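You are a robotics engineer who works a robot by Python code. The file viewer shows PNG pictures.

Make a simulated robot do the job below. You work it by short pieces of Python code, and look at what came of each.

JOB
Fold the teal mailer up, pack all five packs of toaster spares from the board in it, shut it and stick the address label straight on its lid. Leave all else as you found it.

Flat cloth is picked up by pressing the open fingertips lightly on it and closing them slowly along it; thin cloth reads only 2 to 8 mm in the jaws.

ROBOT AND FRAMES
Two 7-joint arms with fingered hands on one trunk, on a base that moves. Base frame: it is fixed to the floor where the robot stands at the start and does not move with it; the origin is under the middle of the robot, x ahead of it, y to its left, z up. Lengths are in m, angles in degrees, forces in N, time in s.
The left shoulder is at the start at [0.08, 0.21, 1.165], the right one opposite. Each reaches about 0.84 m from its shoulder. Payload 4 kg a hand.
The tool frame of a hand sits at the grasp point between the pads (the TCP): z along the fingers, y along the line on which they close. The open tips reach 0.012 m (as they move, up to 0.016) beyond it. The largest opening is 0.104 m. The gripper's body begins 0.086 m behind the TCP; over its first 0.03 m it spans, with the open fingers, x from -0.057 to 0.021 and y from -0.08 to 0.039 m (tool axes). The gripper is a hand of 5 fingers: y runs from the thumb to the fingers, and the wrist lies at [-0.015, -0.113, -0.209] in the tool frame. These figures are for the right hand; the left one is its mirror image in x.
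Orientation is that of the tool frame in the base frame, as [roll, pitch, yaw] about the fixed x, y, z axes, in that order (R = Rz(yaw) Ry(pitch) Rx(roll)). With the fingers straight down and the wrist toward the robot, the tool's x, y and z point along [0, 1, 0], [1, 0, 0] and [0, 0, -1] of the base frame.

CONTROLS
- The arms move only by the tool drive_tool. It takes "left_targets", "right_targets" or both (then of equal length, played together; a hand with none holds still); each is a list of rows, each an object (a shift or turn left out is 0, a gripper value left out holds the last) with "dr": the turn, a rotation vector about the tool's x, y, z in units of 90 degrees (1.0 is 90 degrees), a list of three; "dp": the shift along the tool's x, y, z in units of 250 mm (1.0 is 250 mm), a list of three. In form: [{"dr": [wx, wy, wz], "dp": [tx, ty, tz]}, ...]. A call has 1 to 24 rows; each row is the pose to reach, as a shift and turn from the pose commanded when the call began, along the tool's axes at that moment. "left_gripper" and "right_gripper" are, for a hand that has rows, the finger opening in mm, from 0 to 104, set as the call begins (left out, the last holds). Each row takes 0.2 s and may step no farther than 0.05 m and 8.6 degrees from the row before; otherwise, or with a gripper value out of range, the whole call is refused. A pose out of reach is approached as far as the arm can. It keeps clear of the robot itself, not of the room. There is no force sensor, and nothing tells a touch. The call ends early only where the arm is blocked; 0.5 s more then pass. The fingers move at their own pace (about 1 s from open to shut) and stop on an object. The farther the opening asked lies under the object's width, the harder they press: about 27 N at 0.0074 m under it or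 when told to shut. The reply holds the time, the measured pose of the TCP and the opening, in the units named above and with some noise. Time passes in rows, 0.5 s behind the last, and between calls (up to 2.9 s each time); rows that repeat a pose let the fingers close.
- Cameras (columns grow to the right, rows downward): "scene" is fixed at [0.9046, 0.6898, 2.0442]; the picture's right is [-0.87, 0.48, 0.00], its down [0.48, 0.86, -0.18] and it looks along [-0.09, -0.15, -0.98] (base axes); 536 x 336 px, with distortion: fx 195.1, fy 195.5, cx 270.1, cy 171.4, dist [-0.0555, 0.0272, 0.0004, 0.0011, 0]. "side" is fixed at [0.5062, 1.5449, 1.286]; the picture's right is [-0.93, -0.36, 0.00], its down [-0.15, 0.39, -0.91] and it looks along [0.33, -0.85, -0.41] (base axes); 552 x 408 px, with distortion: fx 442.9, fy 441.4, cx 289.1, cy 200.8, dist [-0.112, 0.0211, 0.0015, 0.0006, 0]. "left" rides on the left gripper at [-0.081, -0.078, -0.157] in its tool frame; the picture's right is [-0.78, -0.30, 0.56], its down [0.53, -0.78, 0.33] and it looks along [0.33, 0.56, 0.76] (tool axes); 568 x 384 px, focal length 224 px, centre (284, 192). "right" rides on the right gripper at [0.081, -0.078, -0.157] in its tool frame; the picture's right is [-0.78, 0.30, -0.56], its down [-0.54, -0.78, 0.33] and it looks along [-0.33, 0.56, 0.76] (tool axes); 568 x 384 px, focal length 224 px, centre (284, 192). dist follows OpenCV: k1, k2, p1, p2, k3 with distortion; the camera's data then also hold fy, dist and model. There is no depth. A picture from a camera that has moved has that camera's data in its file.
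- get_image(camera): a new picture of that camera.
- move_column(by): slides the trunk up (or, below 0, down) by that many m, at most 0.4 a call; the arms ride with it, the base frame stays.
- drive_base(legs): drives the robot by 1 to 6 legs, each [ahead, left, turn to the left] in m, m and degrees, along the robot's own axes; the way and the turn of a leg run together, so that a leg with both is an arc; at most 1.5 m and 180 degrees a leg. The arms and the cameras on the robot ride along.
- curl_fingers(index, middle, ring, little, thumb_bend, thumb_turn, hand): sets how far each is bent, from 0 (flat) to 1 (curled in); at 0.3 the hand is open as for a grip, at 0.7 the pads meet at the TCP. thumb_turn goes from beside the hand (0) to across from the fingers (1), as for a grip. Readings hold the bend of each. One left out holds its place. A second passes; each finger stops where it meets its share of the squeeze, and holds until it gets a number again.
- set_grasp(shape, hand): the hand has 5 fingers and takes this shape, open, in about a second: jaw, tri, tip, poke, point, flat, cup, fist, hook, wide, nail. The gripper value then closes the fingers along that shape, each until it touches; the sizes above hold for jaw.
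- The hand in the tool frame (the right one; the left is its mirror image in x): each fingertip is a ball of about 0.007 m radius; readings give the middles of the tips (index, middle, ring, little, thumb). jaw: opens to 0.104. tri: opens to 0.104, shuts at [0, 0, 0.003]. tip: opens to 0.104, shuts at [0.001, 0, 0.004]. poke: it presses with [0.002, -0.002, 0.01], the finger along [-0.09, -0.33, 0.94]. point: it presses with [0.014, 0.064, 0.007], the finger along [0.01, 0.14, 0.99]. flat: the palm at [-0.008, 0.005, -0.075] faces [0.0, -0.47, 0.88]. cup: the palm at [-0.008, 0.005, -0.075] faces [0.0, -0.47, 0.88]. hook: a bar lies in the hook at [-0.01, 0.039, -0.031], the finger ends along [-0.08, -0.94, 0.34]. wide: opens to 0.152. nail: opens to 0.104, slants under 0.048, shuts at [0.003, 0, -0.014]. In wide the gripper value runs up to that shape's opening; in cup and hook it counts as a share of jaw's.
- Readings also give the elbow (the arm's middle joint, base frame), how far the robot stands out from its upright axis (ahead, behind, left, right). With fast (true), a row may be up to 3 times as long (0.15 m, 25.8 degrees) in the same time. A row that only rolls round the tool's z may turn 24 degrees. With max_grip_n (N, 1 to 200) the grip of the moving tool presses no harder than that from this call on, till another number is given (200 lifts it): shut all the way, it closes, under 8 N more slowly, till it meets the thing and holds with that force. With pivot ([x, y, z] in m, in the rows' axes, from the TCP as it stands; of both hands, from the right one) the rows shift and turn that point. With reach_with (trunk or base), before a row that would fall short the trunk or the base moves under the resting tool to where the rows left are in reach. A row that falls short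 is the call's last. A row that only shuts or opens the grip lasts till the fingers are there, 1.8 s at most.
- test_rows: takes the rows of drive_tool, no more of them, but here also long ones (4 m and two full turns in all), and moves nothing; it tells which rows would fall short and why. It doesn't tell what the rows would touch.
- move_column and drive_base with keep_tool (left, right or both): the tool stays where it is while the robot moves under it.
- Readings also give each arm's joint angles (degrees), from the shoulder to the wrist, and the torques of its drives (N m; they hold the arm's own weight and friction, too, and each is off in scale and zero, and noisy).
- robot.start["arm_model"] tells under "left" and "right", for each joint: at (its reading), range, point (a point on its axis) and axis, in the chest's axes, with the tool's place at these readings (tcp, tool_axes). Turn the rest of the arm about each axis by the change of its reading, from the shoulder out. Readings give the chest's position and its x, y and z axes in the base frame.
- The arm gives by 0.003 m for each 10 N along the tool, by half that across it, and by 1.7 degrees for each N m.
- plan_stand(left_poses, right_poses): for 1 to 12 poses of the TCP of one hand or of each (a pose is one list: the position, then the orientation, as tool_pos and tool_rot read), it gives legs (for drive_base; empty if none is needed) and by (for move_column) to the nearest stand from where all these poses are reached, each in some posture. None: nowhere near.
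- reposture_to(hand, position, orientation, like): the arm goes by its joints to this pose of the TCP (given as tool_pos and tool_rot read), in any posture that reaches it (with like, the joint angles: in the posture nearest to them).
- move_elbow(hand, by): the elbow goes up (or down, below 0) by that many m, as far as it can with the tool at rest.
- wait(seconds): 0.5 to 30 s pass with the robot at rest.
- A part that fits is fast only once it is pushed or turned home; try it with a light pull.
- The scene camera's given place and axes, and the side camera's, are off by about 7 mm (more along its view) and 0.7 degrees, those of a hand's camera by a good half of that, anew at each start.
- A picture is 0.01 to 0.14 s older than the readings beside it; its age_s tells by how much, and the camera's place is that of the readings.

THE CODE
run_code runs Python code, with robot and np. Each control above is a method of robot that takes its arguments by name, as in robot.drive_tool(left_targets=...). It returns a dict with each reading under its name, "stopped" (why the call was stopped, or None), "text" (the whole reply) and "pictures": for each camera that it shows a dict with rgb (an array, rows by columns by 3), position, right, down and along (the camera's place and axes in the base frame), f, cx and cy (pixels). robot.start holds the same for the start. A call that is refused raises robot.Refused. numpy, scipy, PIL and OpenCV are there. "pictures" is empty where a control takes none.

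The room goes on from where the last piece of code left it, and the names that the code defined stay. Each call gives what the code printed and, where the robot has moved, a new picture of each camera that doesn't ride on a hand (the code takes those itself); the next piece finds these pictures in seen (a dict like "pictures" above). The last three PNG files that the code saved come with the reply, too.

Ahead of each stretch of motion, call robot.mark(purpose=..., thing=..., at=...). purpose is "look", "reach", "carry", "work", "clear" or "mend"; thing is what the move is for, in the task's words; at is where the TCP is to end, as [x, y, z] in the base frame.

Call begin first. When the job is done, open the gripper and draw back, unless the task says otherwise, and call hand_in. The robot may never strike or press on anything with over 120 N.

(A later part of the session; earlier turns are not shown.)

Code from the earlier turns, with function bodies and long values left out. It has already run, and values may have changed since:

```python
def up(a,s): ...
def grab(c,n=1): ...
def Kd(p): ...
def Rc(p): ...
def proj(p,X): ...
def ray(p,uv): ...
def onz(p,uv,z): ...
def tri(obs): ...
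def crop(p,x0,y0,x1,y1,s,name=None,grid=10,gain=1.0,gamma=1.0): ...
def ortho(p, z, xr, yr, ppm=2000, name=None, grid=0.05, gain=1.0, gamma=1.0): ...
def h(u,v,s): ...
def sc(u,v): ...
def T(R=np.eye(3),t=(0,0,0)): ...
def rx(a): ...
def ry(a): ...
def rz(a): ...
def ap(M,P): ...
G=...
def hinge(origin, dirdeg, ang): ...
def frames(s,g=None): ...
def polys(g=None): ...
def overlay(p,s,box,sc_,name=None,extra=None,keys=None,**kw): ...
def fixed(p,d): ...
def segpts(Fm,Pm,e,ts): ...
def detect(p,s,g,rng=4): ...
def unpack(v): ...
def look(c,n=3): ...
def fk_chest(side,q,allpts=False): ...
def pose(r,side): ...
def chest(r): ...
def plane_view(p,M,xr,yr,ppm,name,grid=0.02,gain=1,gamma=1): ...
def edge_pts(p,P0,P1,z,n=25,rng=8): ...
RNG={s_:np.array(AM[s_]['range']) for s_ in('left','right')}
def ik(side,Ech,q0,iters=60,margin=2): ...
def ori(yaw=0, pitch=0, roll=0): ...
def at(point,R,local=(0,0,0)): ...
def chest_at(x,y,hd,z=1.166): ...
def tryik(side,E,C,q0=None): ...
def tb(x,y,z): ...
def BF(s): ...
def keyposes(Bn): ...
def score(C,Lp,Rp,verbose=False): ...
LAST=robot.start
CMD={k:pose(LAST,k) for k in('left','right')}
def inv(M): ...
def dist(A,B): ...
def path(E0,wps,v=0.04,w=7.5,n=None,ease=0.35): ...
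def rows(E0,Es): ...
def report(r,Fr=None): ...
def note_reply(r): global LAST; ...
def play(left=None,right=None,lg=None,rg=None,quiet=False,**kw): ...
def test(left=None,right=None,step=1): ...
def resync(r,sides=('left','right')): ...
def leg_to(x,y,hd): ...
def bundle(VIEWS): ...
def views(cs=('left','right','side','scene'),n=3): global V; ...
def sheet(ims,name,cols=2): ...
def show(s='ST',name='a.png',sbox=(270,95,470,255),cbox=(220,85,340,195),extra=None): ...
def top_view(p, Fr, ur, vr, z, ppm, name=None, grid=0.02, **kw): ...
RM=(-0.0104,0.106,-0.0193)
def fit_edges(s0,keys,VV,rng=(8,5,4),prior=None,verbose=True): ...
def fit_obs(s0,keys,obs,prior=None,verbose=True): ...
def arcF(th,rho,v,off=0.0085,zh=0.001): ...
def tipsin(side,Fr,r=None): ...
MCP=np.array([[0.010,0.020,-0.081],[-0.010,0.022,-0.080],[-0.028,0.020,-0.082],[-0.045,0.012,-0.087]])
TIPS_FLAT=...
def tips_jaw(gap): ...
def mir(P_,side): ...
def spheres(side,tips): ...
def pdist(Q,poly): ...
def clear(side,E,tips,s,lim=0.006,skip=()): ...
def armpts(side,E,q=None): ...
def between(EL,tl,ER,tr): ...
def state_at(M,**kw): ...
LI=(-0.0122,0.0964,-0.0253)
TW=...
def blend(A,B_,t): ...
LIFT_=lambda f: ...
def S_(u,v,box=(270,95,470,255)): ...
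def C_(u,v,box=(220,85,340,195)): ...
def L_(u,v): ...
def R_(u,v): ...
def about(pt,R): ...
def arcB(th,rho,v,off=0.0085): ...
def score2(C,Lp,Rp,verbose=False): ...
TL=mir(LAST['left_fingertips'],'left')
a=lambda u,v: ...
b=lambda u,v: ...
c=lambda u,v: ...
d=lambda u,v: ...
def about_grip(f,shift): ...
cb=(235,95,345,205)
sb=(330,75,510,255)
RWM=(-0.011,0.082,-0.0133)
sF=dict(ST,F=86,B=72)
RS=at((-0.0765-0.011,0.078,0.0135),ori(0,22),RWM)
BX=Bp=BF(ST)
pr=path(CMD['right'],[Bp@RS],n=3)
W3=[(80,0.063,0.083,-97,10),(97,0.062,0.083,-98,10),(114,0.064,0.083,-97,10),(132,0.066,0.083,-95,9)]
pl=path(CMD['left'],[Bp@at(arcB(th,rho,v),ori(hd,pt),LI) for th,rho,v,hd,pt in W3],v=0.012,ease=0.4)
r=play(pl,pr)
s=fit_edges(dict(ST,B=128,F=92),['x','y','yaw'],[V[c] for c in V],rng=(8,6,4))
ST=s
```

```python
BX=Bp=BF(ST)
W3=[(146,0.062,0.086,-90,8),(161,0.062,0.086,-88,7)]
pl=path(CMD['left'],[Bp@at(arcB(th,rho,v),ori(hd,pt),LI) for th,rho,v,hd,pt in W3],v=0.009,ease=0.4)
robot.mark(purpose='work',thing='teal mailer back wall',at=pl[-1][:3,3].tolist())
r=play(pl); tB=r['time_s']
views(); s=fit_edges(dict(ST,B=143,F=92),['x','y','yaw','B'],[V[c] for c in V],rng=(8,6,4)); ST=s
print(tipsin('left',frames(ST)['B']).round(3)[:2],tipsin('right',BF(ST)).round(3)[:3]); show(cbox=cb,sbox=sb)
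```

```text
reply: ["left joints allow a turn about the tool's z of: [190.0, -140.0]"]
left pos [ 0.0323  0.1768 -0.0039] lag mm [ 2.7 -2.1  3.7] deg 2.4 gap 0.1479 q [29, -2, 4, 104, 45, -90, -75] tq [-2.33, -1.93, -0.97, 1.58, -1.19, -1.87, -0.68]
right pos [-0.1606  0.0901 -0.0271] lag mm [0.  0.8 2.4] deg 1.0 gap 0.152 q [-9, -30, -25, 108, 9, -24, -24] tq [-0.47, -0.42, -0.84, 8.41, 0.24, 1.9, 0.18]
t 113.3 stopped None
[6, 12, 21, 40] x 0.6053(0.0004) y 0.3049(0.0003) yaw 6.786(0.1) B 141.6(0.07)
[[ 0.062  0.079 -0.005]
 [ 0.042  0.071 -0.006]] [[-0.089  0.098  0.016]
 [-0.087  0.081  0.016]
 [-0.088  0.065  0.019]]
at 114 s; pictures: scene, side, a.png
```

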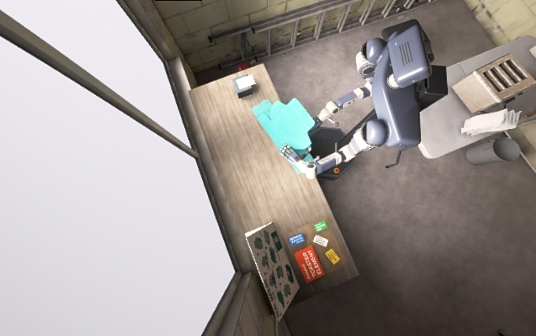

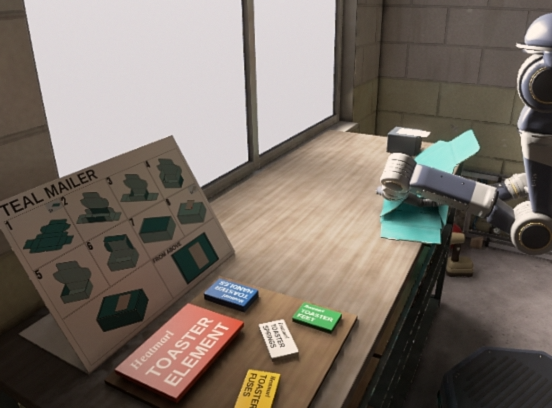

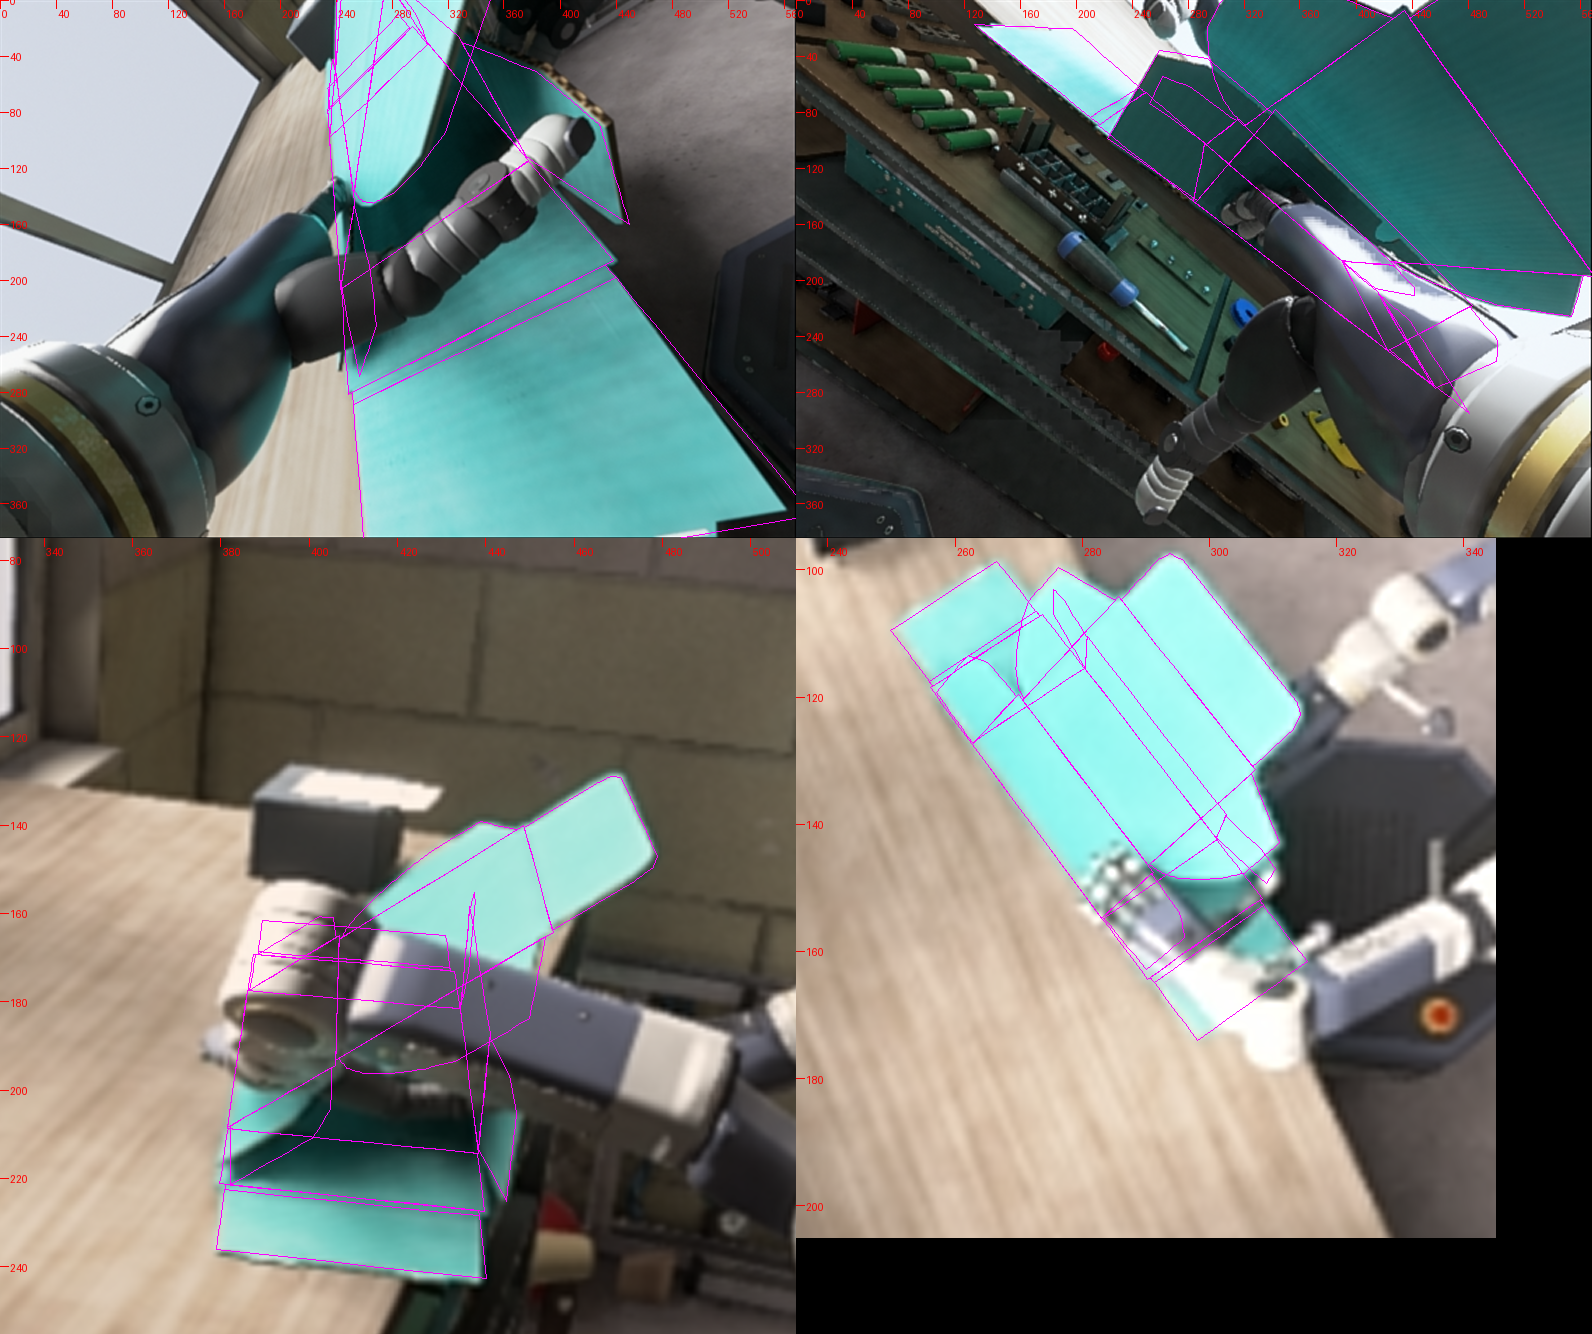

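```python
BX=Bp=BF(ST)
pl=path(CMD['left'],[Bp@at(arcB(168,0.064,0.084),ori(-88,7,9),LI)],n=3)
print(ap(inv(Bp)@pl[-1],mir(TL,'left')).round(3))
robot.mark(purpose='work',thing='teal mailer back wall',at=pl[-1][:3,3].tolist())
r=play(pl)
views(('side','scene')); s=fit_edges(dict(ST,B=145),['x','y','yaw','B'],[V[c] for c in V],rng=(5,4)); print(tipsin('left',frames(s)['B']).round(3)[:2])
```

```text
[[ 0.016  0.084  0.023]
 [ 0.039  0.075  0.021]
 [ 0.06   0.084  0.029]
 [ 0.078  0.108  0.041]
 [-0.088  0.199  0.049]]
reply: ["left joints allow a turn about the tool's z of: [60.0, -30.0]"]
left pos [ 0.0335  0.1759 -0.0069] lag mm [ 3.2 -1.3  5. ] deg 3.1 gap 0.1467 q [29, -9, 3, 108, 44, -81, -80] tq [-2.72, -3.96, -1.04, 0.8, -1.4, -2.58, -1.05]
right pos [-0.1619  0.0922 -0.0282] lag mm [-1.2  1.9  1.3] deg 0.7 gap 0.152 q [-9, -30, -25, 108, 9, -24, -24] tq [-0.59, 0.24, -1.24, 8.85, 0.33, 2.11, 0.12]
t 115.0 stopped None
[22, 47] x 0.6023(0.0006) y 0.3038(0.001) yaw 6.647(0.2) B 144.9(0.2)
[[ 0.062  0.079 -0.004]
 [ 0.039  0.076 -0.008]]
at 115 s; pictures: scene, side
```

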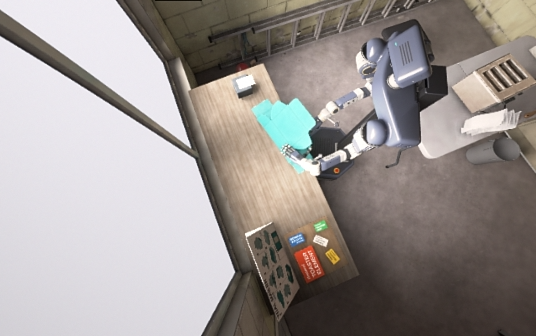

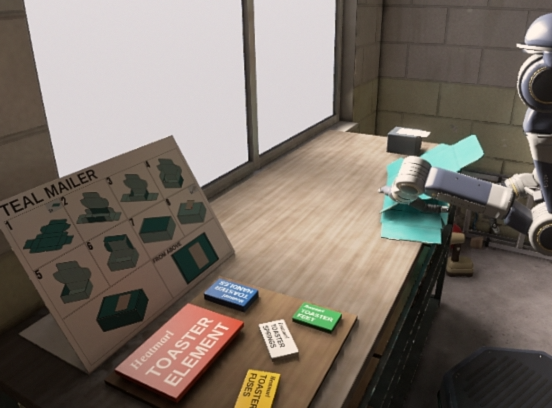

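```python
import inspect
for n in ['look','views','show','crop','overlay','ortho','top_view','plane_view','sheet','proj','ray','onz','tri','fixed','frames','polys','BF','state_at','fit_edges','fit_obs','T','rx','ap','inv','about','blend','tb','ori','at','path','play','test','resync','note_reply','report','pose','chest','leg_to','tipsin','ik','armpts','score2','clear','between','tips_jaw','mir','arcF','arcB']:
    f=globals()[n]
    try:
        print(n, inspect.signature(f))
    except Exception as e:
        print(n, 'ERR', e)
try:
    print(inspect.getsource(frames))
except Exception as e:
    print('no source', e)
print(ST); print(s); print(G)
np.set_printoptions(precision=4, suppress=True)
print(CMD)
print(TL, TW, TIPS_FLAT, LI, RM, RWM)
print({k:v for k,v in LAST.items() if k not in ('pictures','text')})
```

```text
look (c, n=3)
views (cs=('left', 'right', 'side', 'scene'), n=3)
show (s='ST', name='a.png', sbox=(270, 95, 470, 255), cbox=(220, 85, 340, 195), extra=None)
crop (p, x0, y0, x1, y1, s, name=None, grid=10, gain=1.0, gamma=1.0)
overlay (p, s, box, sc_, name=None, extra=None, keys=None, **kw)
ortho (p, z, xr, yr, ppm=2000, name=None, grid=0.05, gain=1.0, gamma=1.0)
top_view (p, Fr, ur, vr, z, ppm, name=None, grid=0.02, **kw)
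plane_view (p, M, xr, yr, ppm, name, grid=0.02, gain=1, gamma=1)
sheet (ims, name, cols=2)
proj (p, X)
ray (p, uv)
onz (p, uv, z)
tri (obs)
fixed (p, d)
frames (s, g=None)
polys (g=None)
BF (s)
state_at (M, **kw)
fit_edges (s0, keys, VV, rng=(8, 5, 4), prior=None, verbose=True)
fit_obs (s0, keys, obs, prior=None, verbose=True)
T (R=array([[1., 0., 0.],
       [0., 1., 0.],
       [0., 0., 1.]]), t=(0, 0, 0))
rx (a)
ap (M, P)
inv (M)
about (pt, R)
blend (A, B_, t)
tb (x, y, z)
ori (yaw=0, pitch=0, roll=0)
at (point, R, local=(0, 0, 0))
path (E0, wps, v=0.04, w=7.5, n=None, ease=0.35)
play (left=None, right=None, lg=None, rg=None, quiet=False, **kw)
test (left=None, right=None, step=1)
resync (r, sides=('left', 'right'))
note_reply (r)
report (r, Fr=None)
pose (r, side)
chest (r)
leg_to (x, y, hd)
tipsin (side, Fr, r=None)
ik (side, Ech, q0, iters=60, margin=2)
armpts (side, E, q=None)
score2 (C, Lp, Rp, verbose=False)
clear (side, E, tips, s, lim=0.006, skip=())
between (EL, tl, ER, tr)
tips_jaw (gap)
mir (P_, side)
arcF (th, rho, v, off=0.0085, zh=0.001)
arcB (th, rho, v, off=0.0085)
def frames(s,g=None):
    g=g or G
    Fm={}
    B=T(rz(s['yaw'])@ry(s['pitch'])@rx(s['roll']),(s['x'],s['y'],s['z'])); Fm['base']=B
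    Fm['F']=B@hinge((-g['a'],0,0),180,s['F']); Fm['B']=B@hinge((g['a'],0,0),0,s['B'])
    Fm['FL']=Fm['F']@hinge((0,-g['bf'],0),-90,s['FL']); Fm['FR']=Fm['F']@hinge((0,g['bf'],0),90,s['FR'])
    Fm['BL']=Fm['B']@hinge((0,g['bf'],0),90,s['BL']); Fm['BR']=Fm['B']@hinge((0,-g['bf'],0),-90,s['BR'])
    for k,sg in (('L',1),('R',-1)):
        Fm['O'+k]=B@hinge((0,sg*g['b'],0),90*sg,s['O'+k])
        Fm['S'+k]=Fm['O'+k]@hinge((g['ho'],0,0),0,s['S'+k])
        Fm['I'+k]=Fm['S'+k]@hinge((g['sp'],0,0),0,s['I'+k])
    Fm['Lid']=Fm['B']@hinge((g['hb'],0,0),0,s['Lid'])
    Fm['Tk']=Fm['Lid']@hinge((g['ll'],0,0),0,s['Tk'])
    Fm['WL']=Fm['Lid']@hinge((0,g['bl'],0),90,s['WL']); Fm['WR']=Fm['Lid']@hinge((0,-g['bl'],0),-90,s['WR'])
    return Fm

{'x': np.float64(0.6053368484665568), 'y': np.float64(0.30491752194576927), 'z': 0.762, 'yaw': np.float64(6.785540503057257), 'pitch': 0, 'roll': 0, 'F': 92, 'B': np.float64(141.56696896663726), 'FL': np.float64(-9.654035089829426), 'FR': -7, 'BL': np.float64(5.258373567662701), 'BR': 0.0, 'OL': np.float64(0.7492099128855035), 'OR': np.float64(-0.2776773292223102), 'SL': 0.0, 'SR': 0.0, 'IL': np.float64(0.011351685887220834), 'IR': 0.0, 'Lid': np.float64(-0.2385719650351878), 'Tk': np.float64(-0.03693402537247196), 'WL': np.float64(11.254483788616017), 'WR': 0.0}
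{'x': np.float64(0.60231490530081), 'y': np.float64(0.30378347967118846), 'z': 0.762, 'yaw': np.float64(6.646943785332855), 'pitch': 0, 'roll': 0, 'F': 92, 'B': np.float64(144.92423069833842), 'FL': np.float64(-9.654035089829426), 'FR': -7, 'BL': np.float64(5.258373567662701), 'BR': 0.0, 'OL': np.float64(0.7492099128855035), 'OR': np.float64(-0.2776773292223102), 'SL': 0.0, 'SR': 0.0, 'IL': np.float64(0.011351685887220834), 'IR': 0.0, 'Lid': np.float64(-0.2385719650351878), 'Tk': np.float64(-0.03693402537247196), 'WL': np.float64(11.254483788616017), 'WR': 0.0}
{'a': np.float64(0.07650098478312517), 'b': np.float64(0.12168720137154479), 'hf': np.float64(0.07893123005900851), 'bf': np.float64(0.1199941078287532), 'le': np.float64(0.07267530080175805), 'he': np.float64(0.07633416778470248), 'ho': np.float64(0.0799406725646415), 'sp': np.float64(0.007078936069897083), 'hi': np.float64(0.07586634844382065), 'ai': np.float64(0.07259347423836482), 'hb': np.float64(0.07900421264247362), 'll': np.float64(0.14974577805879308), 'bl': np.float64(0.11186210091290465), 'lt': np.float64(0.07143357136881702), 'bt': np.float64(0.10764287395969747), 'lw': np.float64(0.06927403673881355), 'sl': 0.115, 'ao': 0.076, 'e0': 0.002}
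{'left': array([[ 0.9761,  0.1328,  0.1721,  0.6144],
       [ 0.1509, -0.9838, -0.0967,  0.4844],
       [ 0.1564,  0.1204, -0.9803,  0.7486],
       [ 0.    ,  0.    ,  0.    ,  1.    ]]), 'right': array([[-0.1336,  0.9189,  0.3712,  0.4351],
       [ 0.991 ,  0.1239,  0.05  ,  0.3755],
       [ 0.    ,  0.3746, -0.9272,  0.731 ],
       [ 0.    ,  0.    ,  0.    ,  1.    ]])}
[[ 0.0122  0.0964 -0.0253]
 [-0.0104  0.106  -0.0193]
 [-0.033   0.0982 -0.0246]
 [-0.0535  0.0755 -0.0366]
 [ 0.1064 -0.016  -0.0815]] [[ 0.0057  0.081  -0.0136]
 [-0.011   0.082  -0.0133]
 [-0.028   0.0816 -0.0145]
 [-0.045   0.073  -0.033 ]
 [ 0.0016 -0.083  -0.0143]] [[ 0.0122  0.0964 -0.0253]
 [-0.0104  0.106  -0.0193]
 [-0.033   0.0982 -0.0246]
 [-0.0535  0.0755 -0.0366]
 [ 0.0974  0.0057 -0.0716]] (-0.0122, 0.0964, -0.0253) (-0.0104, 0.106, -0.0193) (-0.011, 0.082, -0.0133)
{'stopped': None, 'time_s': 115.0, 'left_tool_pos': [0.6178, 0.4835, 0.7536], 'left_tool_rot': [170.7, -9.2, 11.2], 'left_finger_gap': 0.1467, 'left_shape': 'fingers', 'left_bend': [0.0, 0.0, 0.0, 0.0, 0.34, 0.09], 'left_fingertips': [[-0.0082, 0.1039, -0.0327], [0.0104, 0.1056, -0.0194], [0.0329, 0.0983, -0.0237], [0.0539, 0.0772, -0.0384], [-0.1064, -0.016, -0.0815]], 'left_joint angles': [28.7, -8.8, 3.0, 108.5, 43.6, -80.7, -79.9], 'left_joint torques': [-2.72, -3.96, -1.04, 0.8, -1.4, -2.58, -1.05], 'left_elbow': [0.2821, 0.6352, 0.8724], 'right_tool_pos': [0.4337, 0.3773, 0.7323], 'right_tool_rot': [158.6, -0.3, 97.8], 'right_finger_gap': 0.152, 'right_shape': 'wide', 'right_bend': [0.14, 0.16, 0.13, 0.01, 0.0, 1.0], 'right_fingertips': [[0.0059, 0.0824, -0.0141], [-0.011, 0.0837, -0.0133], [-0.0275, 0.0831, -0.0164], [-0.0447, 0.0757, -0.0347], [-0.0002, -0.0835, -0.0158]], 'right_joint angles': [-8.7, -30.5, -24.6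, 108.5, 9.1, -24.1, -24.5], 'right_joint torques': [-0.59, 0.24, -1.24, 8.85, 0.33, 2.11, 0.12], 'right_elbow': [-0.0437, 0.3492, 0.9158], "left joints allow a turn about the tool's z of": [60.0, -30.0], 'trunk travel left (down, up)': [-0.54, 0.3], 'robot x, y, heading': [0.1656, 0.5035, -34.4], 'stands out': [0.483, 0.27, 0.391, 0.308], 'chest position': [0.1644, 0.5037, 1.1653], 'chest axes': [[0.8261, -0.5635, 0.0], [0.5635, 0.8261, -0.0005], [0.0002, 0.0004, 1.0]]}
at 115 s; pictures: none, as the robot has not moved
```

```python
views(); show(s,'a.png',sb,cb)
```

```text
at 117 s; pictures: a.png
```

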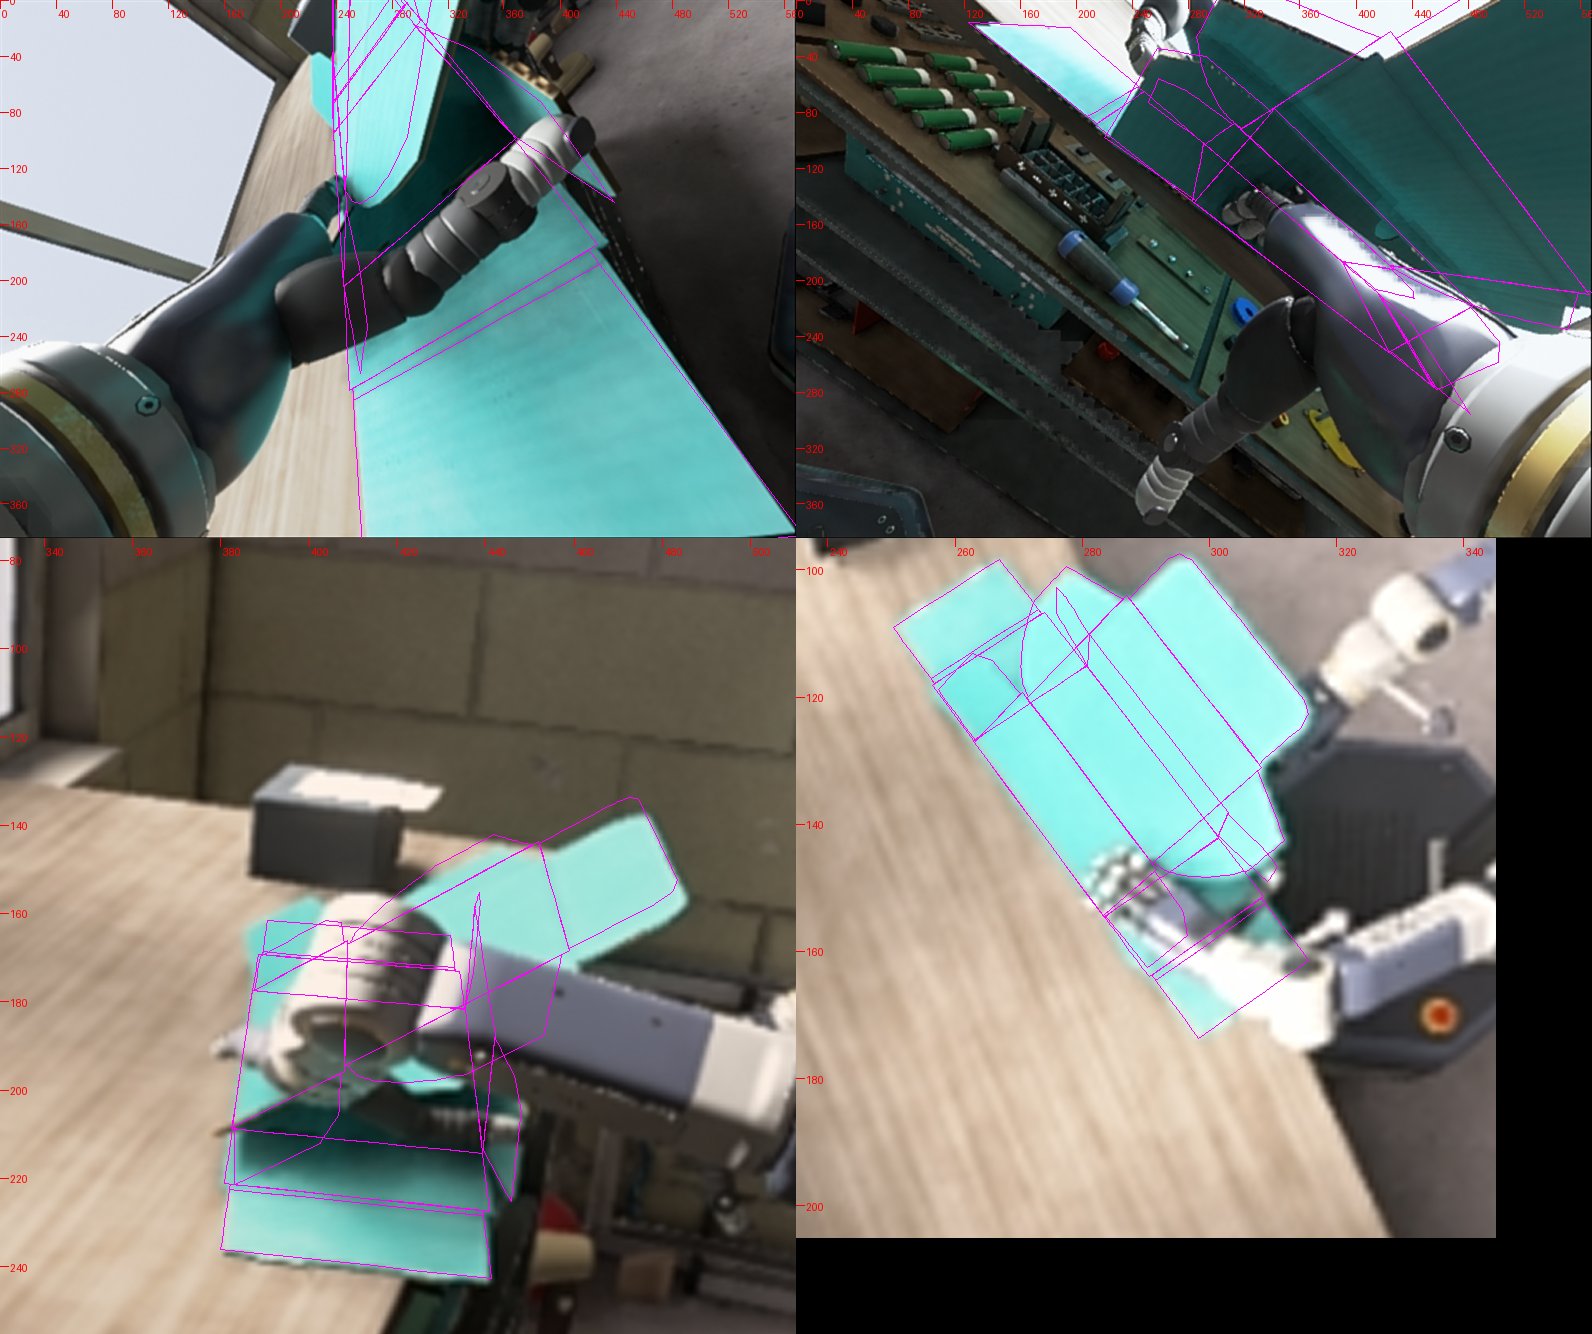

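```python
ST.update(x=s['x'],y=s['y'],yaw=s['yaw'],F=84,B=145); BX=Bp=BF(ST)
print(MCP, RNG['left'].T, RNG['right'].T)
EL0=inv(BX)@CMD['left']; ER0=inv(BX)@CMD['right']
print('L idx cmd',ap(EL0,LI),'meas',tipsin('left',BX).round(4))
print('R tips',tipsin('right',BX).round(4))
RL=EL0[:3,:3]
for th,rho in((140,0.062),(125,0.06),(110,0.057),(95,0.053),(80,0.048),(70,0.045)):
    E=BX@at(arcB(th,rho,0.08),RL,LI); q,e,_=armpts('left',E)
    print(th,np.round(q),'%.3f'%e,clear('left',E,TL,dict(ST,B=max(th,83))))
S83=dict(ST,B=83)
LWI=tuple(mir(TW[0],'left')); LWM=tuple(mir(TW[1],'left')); LWR=tuple(mir(TW[2],'left')); LWT=tuple(mir(TW[4],'left'))
for yaw in (90,75,60):
    E=BX@at((0.01,-0.03,0.0015+0.007),ori(yaw,0),RWM); q,e,_=armpts('right',E)
    print('R',yaw,np.round(q),'%.3f'%e,ap(inv(BX)@E,TW[4]).round(3),clear('right',E,TW,S83,lim=0.02,skip=('base','OR','SR','IR')))
```

```text
[[ 0.01   0.02  -0.081]
 [-0.01   0.022 -0.08 ]
 [-0.028  0.02  -0.082]
 [-0.045  0.012 -0.087]] [[-107.  -66. -147.    2. -164. -115. -172.]
 [ 107.  124.  147.  147.  164.  115.  172.]] [[-107.  -66. -147.    2. -164. -115. -172.]
 [ 107.  124.  147.  147.  164.  115.  172.]]
L idx cmd [[0.0186 0.0848 0.0226]] meas [[ 0.028   0.0785  0.0402]
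 [ 0.0487  0.0763  0.0305]
 [ 0.0697  0.0859  0.0371]
 [ 0.0867  0.1105  0.0514]
 [-0.0832  0.1963  0.0529]]
R tips [[-0.0875  0.0997  0.015 ]
 [-0.0857  0.0828  0.0147]
 [-0.087   0.0662  0.0172]
 [-0.1003  0.0487  0.0315]
 [-0.2425  0.0907 -0.044 ]]
140 [ 28.  -3.   2. 108.  41. -86. -76.] 0.000 B/indexT:0 B/index2:3
125 [ 28.   0.   3. 107.  41. -88. -76.] 0.000 B/indexT:0 B/index2:2
110 [ 28.   4.   3. 104.  41. -89. -76.] 0.000 B/indexT:0 B/index2:1 B/index1:3 WL/index1:4 Lid/index2:4 Lid/index1:4 BL/index1:4
95 [ 29.   6.   4. 101.  41. -89. -77.] 0.000 B/index1:-4 BL/index1:-3 Lid/index1:-2 WL/index1:-2 B/index2:-2 B/indexT:0 Lid/index2:1
80 [ 29.   8.   4.  97.  41. -88. -78.] 0.000 BL/index1:-7 B/index1:-6 B/index2:-3 Lid/index1:0 WL/index1:0 B/indexT:3 BL/index2:3
70 [ 29.   9.   4.  95.  41. -87. -79.] 0.000 BL/index1:0 B/index1:1 BL/palm:4 B/index2:4
R 90 [ -13.   68.   -2.    4.   34.  -91. -122.] 0.005 [[-0.003 -0.195  0.009]] table/middleT:1 table/indexT:1 table/thumbT:1 table/ringT:2 table/index2:9 table/middle2:10 table/ring2:11
R 75 [ -12.   52.    1.   35.   35.  -96. -104.] 0.000 [[-0.045 -0.186  0.009]] table/middleT:1 table/indexT:1 table/thumbT:1 table/ringT:2 table/index2:9 table/middle2:10 table/ring2:11
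R 60 [-12.  39.   4.  55.  35. -95. -89.] 0.000 [[-0.083 -0.167  0.009]] FR/thumbT:-9 FR/thumb:-7 table/middleT:1 table/indexT:1 table/thumbT:1 table/ringT:2 F/thumb:5
at 117 s; pictures: none, as the robot has not moved
```

```python
def mid_pose(f,t,yaw=-90,u=0.0,gapshape='wide'):
    """fingers' tip at f=(v,z), thumb toward t"""
    p=np.degrees(np.arctan2(f[1]-t[1],t[0]-f[0])); return p
LP=[BX@at((0.10,0.175,0.03),ori(-90,3),LWI), BX@at((0.02,0.075,0.03),ori(-80,3),LWI), BX@at((-0.135,0.175,0.03),ori(-90,3),LWI),BX@at((-0.043,0.075,0.03),ori(-90,3),LWI),
    BX@at((-0.08,0.265,-0.012),ori(-85,30),LWI), BX@at((-0.04,0.228,0.106),ori(-90,38),LWI), BX@at((-0.02,0.13,0.15),ori(-90,50),LWI),
    BX@at((-0.015,0.10,0.08),ori(-90,55)),BX@at((-0.015,0.095,0.06),ori(-90,30)),BX@at((-0.015,0.118,0.03),ori(-90,0))]
RP=[BX@at((0.01,-0.03,0.0),ori(72,0),RWM)]
C=chest(LAST)
print(score2(C,LP,RP,True))
from scipy.optimize import minimize
best=[]
for hd in (-50,-40,-34,-25):
  for dx in (0,0.04):
    for dy in (-0.08,0,0.08,0.14):
      for dz in (0,-0.08,0.08):
        Cc=T(rz(hd),C[:3,3]+np.array([dx,dy,dz])); best.append((score2(Cc,LP,RP),hd,dx,dy,dz))
best.sort(); print(np.round(best[:10],2))
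```

```text
left 0.000 [  36   15   11   92   39 -107  -84] [[-0.14, 0.32, 0.11], [0.12, 0.41, 0.22]]
left 0.000 [ 20  -5   1 112  34 -86 -57] [[-0.25, 0.32, 0.11], [0.03, 0.29, 0.22]]
left 0.000 [ 26 -38  14 130  49 -89 -85] [[-0.4, 0.31, 0.18], [-0.1, 0.36, 0.22]]
left 0.000 [ 20 -11  -1 116  37 -89 -63] [[-0.27, 0.32, 0.11], [0.01, 0.28, 0.22]]
left 0.000 [  32  -17   44   87   69 -111 -119] [[-0.3, 0.29, 0.12], [-0.11, 0.51, 0.06]]
left 0.000 [  10  -14   56   99   85 -113  -96] [[-0.28, 0.32, 0.12], [-0.04, 0.5, 0.14]]
left 0.000 [  9 -15  35 100  95 -92 -92] [[-0.29, 0.33, 0.12], [0.0, 0.41, 0.13]]
left 0.000 [  6 -14  23  97  98 -78 -96] [[-0.28, 0.34, 0.12], [0.02, 0.34, 0.11]]
left 0.000 [  0 -10  22 109  67 -76 -73] [[-0.26, 0.34, 0.11], [0.02, 0.3, 0.18]]
left 0.000 [ -7   0  18 113  31 -92 -53] [[-0.22, 0.32, 0.11], [0.04, 0.24, 0.24]]
right 0.000 [ -12   49    2   38   35  -95 -102] [[-0.19, -0.12, 0.19], [0.09, -0.21, 0.2]]
2.979042922598909
[[  0.11 -25.     0.04   0.08   0.08]
 [  0.49 -34.     0.04   0.08   0.08]
 [  0.49 -25.     0.     0.14   0.  ]
 [  0.51 -25.     0.     0.08   0.08]
 [  0.58 -25.     0.     0.08   0.  ]
 [  0.63 -25.     0.04   0.14   0.  ]
 [  0.68 -34.     0.04   0.14   0.  ]
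 [  0.72 -25.     0.04   0.14   0.08]
 [  0.86 -34.     0.     0.08   0.  ]
 [  0.93 -34.     0.04   0.08   0.  ]]
at 117 s; pictures: none, as the robot has not moved
```

```python
LP=[BX@at((0.10,0.175,0.03),ori(-90,3),LWI), BX@at((0.02,0.075,0.03),ori(-80,3),LWI), BX@at((-0.135,0.175,0.03),ori(-90,3),LWI),BX@at((-0.043,0.075,0.03),ori(-90,3),LWI),
    BX@at((-0.08,0.265,-0.012),ori(-80,30),LWI), BX@at((-0.04,0.228,0.106),ori(-85,38),LWI), BX@at((-0.02,0.13,0.15),ori(-90,50),LWI),
    BX@at((-0.015,0.10,0.08),ori(-90,55)),BX@at((-0.015,0.095,0.06),ori(-90,30)),BX@at((-0.015,0.118,0.03),ori(-90,0))]
best=[]
for hd in (-30,-20,-10,0):
  for tx in (-0.37,-0.34):
    for ty in (0.16,0.22,0.28,0.34):
      for dz in (0,0.06,0.12):
        p=tb(tx,ty,0); Cc=T(rz(hd-6.3),(p[0],p[1],1.165+dz)); best.append((score2(Cc,LP,RP),hd,tx,ty,dz))
best.sort(); print(np.round(best[:14],2))
_,hd,tx,ty,dz=best[0]; p=tb(tx,ty,0); Cc=T(rz(hd-6.3),(p[0],p[1],1.165+dz)); score2(Cc,LP,RP,True)
```

```text
[[  0.06 -10.    -0.37   0.22   0.12]
 [  0.08 -10.    -0.34   0.22   0.12]
 [  0.09 -20.    -0.37   0.22   0.06]
 [  0.1    0.    -0.37   0.22   0.12]
 [  0.11 -10.    -0.34   0.28   0.12]
 [  0.13   0.    -0.37   0.28   0.12]
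 [  0.13 -20.    -0.34   0.22   0.12]
 [  0.15 -20.    -0.34   0.28   0.06]
 [  0.16   0.    -0.34   0.28   0.12]
 [  0.18   0.    -0.37   0.16   0.12]
 [  0.19 -10.    -0.37   0.28   0.06]
 [  0.19 -20.    -0.34   0.22   0.06]
 [  0.2    0.    -0.34   0.22   0.12]
 [  0.28 -10.    -0.37   0.22   0.06]]
left 0.000 [ 16  20  -9  63  43 -74 -83] [[-0.18, 0.42, 0.24], [0.12, 0.41, 0.22]]
left 0.000 [  1   7 -16  77  33 -57 -53] [[-0.24, 0.42, 0.22], [0.03, 0.29, 0.22]]
left 0.000 [  5 -24  -9 101  36 -64 -77] [[-0.39, 0.43, 0.26], [-0.1, 0.36, 0.22]]
left 0.000 [  3   3 -21  82  35 -61 -60] [[-0.26, 0.42, 0.22], [0.01, 0.28, 0.22]]
left 0.000 [  21  -14   16   63   73  -80 -129] [[-0.34, 0.39, 0.24], [-0.13, 0.51, 0.06]]
left 0.000 [  19  -11   11   79   77  -86 -112] [[-0.33, 0.4, 0.23], [-0.06, 0.49, 0.14]]
left 0.000 [  13   -1   -4   68   93  -76 -113] [[-0.28, 0.41, 0.23], [0.0, 0.41, 0.13]]
left 0.000 [   5    5  -11   58  107  -66 -121] [[-0.25, 0.42, 0.22], [0.02, 0.34, 0.11]]
left 0.000 [  3   5 -16  74  71 -53 -87] [[-0.25, 0.42, 0.22], [0.02, 0.3, 0.18]]
left 0.000 [ -3  13 -22  76  32 -62 -50] [[-0.21, 0.41, 0.23], [0.04, 0.24, 0.24]]
right 0.000 [   8   44   32   26    9  -86 -125] [[-0.14, -0.05, 0.3], [0.09, -0.21, 0.2]]
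at 117 s; pictures: none, as the robot has not moved
```

```python
RP=[BX@at((0.02,-0.03,0.0),ori(68,0),RWM)]
p=tb(-0.36,0.22,0); Cc=T(rz(-15-6.3),(p[0],p[1],1.165+0.09)); print(score2(Cc,LP,RP,True))
wps=[]
for th,rho,yw,rl in((140,0.062,-90,1),(125,0.06,-92,.8),(110,0.057,-95,.5),(95,0.053,-98,.25),(80,0.05,-100,0),(64,0.05,-100,0)):
    Rr=blend(T(ori(yw,7)),T(rz(yw+89)@RL),rl)[:3,:3]
    E=BX@at(arcB(th,rho,0.08 if th>70 else 0.09),Rr,LI); wps.append(E)
    print(th,clear('left',E,TL,dict(ST,B=max(th,83))))
PL=path(CMD['left'],wps,v=0.012,w=4); print(len(PL))
ERb=T(t=BX[:3,:3]@np.array([-0.02,0,0.012]))@CMD['right']
PR=[CMD['right']]*(len(PL)-3)+path(CMD['right'],[ERb],n=3)
test(PL,None)
robot.mark(purpose='work',thing='teal mailer: back wall',at=[float(x) for x in CMD['left'][:3,3]])
r=robot.wait(seconds=7); note_reply(r)
robot.mark(purpose='work',thing='teal mailer: back wall',at=[float(x) for x in PL[-1][:3,3]])
r=play(PL,PR)
views(); s=dict(ST,B=83,BL=-5); show(s,'a.png',sb,cb)
```

```text
left 0.000 [ 20  14  -5  75  41 -81 -81] [[-0.18, 0.41, 0.2], [0.12, 0.41, 0.22]]
left 0.000 [  6   2 -14  88  30 -62 -51] [[-0.24, 0.41, 0.19], [0.03, 0.29, 0.22]]
left 0.000 [  8 -30  -6 110  36 -66 -76] [[-0.4, 0.43, 0.24], [-0.1, 0.36, 0.22]]
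left 0.000 [  7  -3 -18  92  32 -66 -58] [[-0.26, 0.41, 0.2], [0.01, 0.28, 0.22]]
left 0.000 [  20  -21   21   73   76  -82 -126] [[-0.35, 0.39, 0.22], [-0.13, 0.51, 0.06]]
left 0.000 [  18  -17   17   88   80  -88 -108] [[-0.34, 0.39, 0.21], [-0.06, 0.49, 0.14]]
left 0.000 [  14   -8    2   80   91  -78 -108] [[-0.29, 0.4, 0.2], [0.0, 0.41, 0.13]]
left 0.000 [   9   -3   -7   71  102  -66 -114] [[-0.26, 0.41, 0.2], [0.02, 0.34, 0.11]]
left 0.000 [  5  -1 -10  85  66 -57 -82] [[-0.26, 0.41, 0.2], [0.02, 0.3, 0.18]]
left 0.000 [ -2   8 -16  87  29 -69 -48] [[-0.21, 0.4, 0.2], [0.04, 0.24, 0.24]]
right 0.000 [   1   42   25   34   17  -90 -117] [[-0.16, -0.05, 0.26], [0.09, -0.2, 0.2]]
0.052795383945799794
140 B/indexT:0 B/index2:3
125 B/indexT:0 B/index2:2
110 B/indexT:0 B/index2:2
95 B/indexT:0 B/index2:1 B/index1:6
80 B/indexT:3 B/index2:4 B/index1:5 BL/index1:6
64 
12
left every row is in reach
left fingertips at the last pose, as now bent (base frame): [[0.701, 0.399, 0.808], [0.72, 0.393, 0.795], [0.742, 0.4, 0.799], [0.764, 0.421, 0.811], [0.609, 0.527, 0.841]]
reply: ["left joints allow a turn about the tool's z of: [130.0, -280.0]", "right joints allow a turn about the tool's z of: [20.0, -140.0]"]
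left pos [0.1328 0.1782 0.0037] lag mm [-1.3 -0.8 -1.7] deg 0.9 gap 0.1426 q [32, 22, 4, 79, 43, -101, -85] tq [-0.42, 8.98, 1.19, 5.24, 0.88, 0.1, -0.11]
right pos [-0.1781  0.0918 -0.0154] lag mm [-0.3  1.2  2.1] deg 1.0 gap 0.1521 q [-12, -35, -22, 113, 10, -24, -26] tq [0.07, -0.49, -0.97, 8.02, 0.24, 1.44, 0.23]
t 126.9 stopped None
at 127 s; pictures: scene, side, a.png
```

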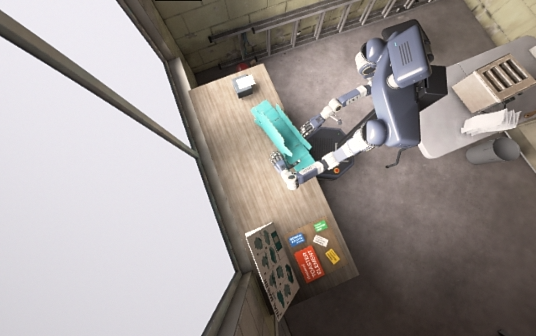

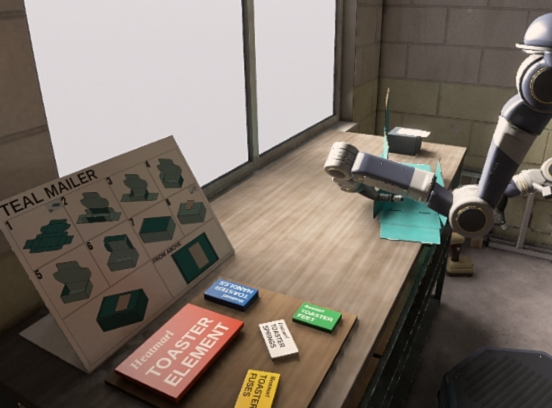

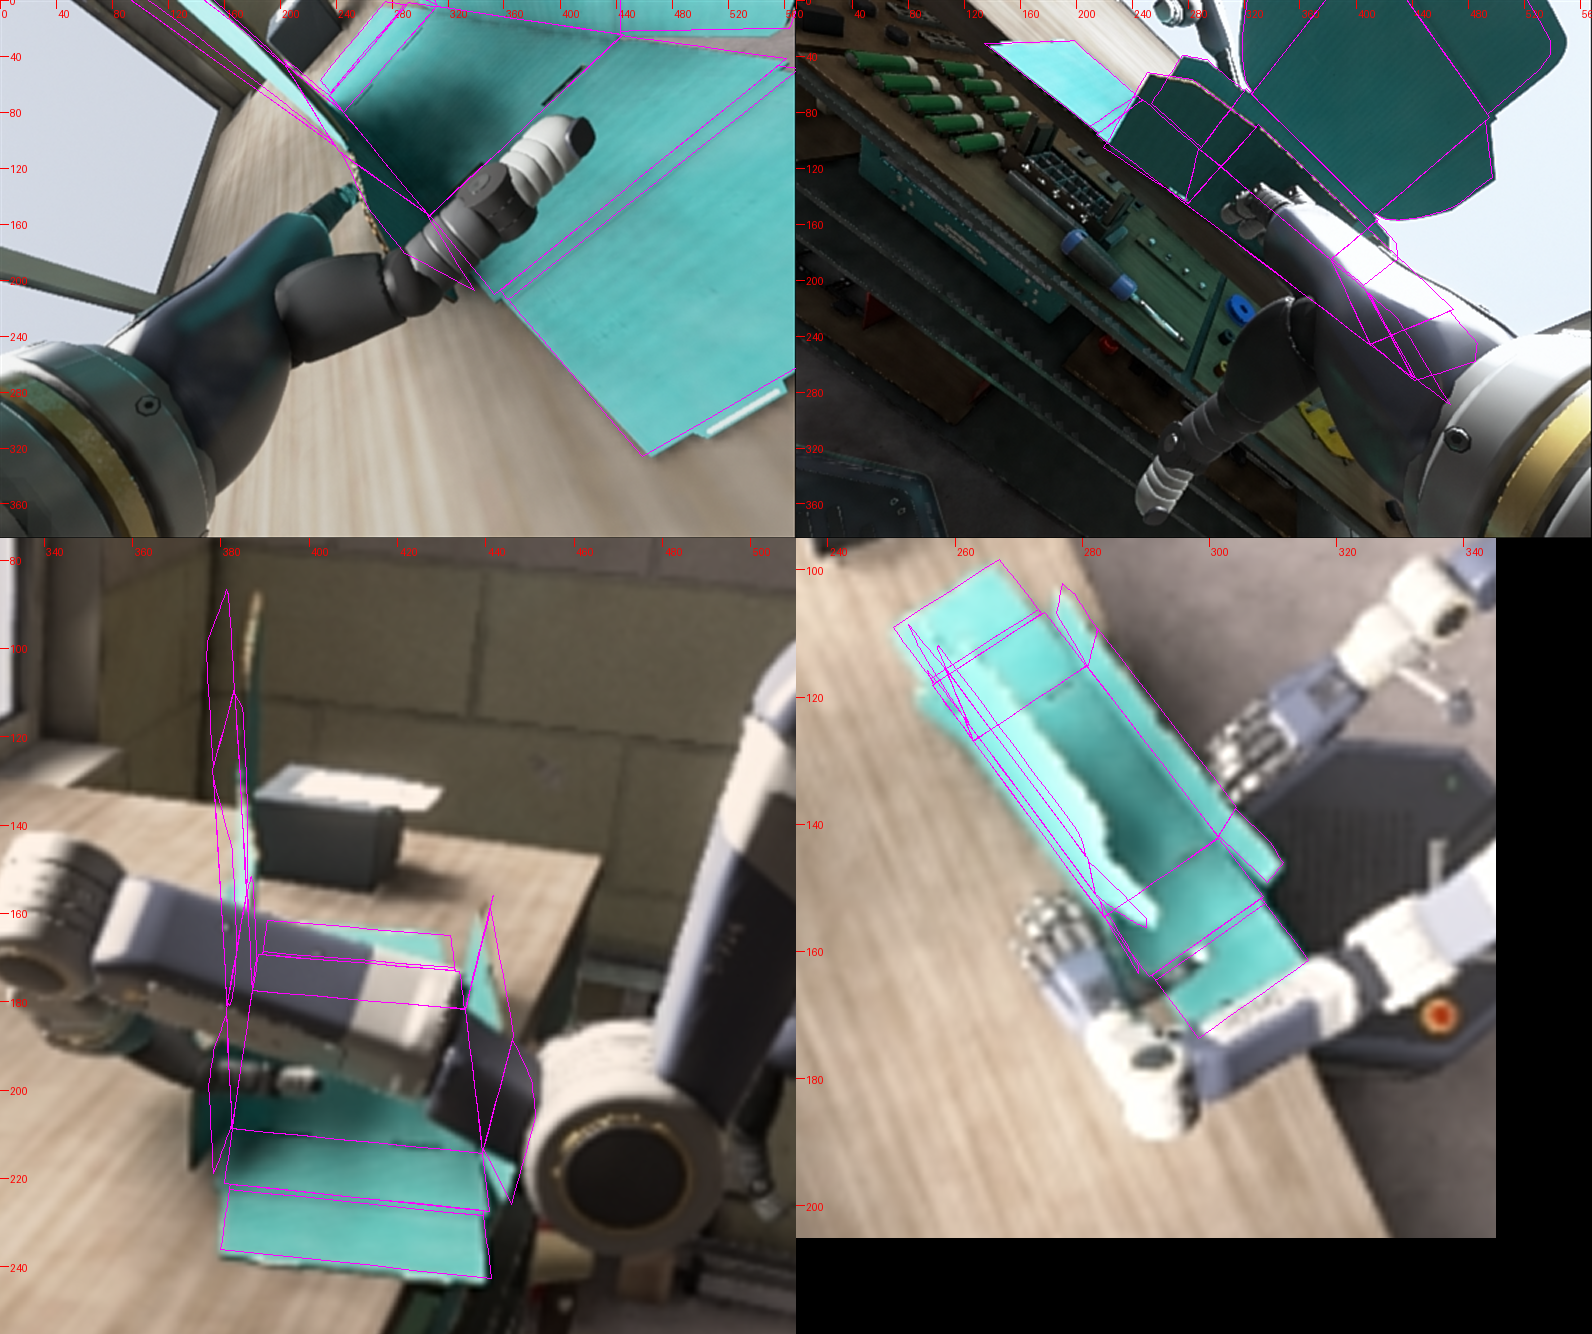

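```python
s0=dict(ST,B=85.5,BL=-14,BR=-12,Lid=1.5,WL=11)
s=fit_edges(s0,['x','y','yaw','B','Lid','Tk','BL','BR','WL','WR','F','FL','FR'],[V['left'],V['right'],V['scene'],V['side']],rng=(6,4,3))
show(s,'a.png',sb,cb)
overlay(V['left'],s,(180,0,568,384),3.5,'b.png',grid=20,gamma=0.7)
```

```text
[21, 18, 33, 14] x 0.6061(0.0003) y 0.3062(0.0007) yaw 7.388(0.07) B 91.55(2) Lid -7.601(2) Tk -0.03693(1e+01) BL -19.27(2) BR -9.264(3) WL 9.453(1) WR 8.821e-19(1e+01) F 87.2(0.9) FL -9.221(1) FR -10.51(5)
at 127 s; pictures: a.png, b.png
```

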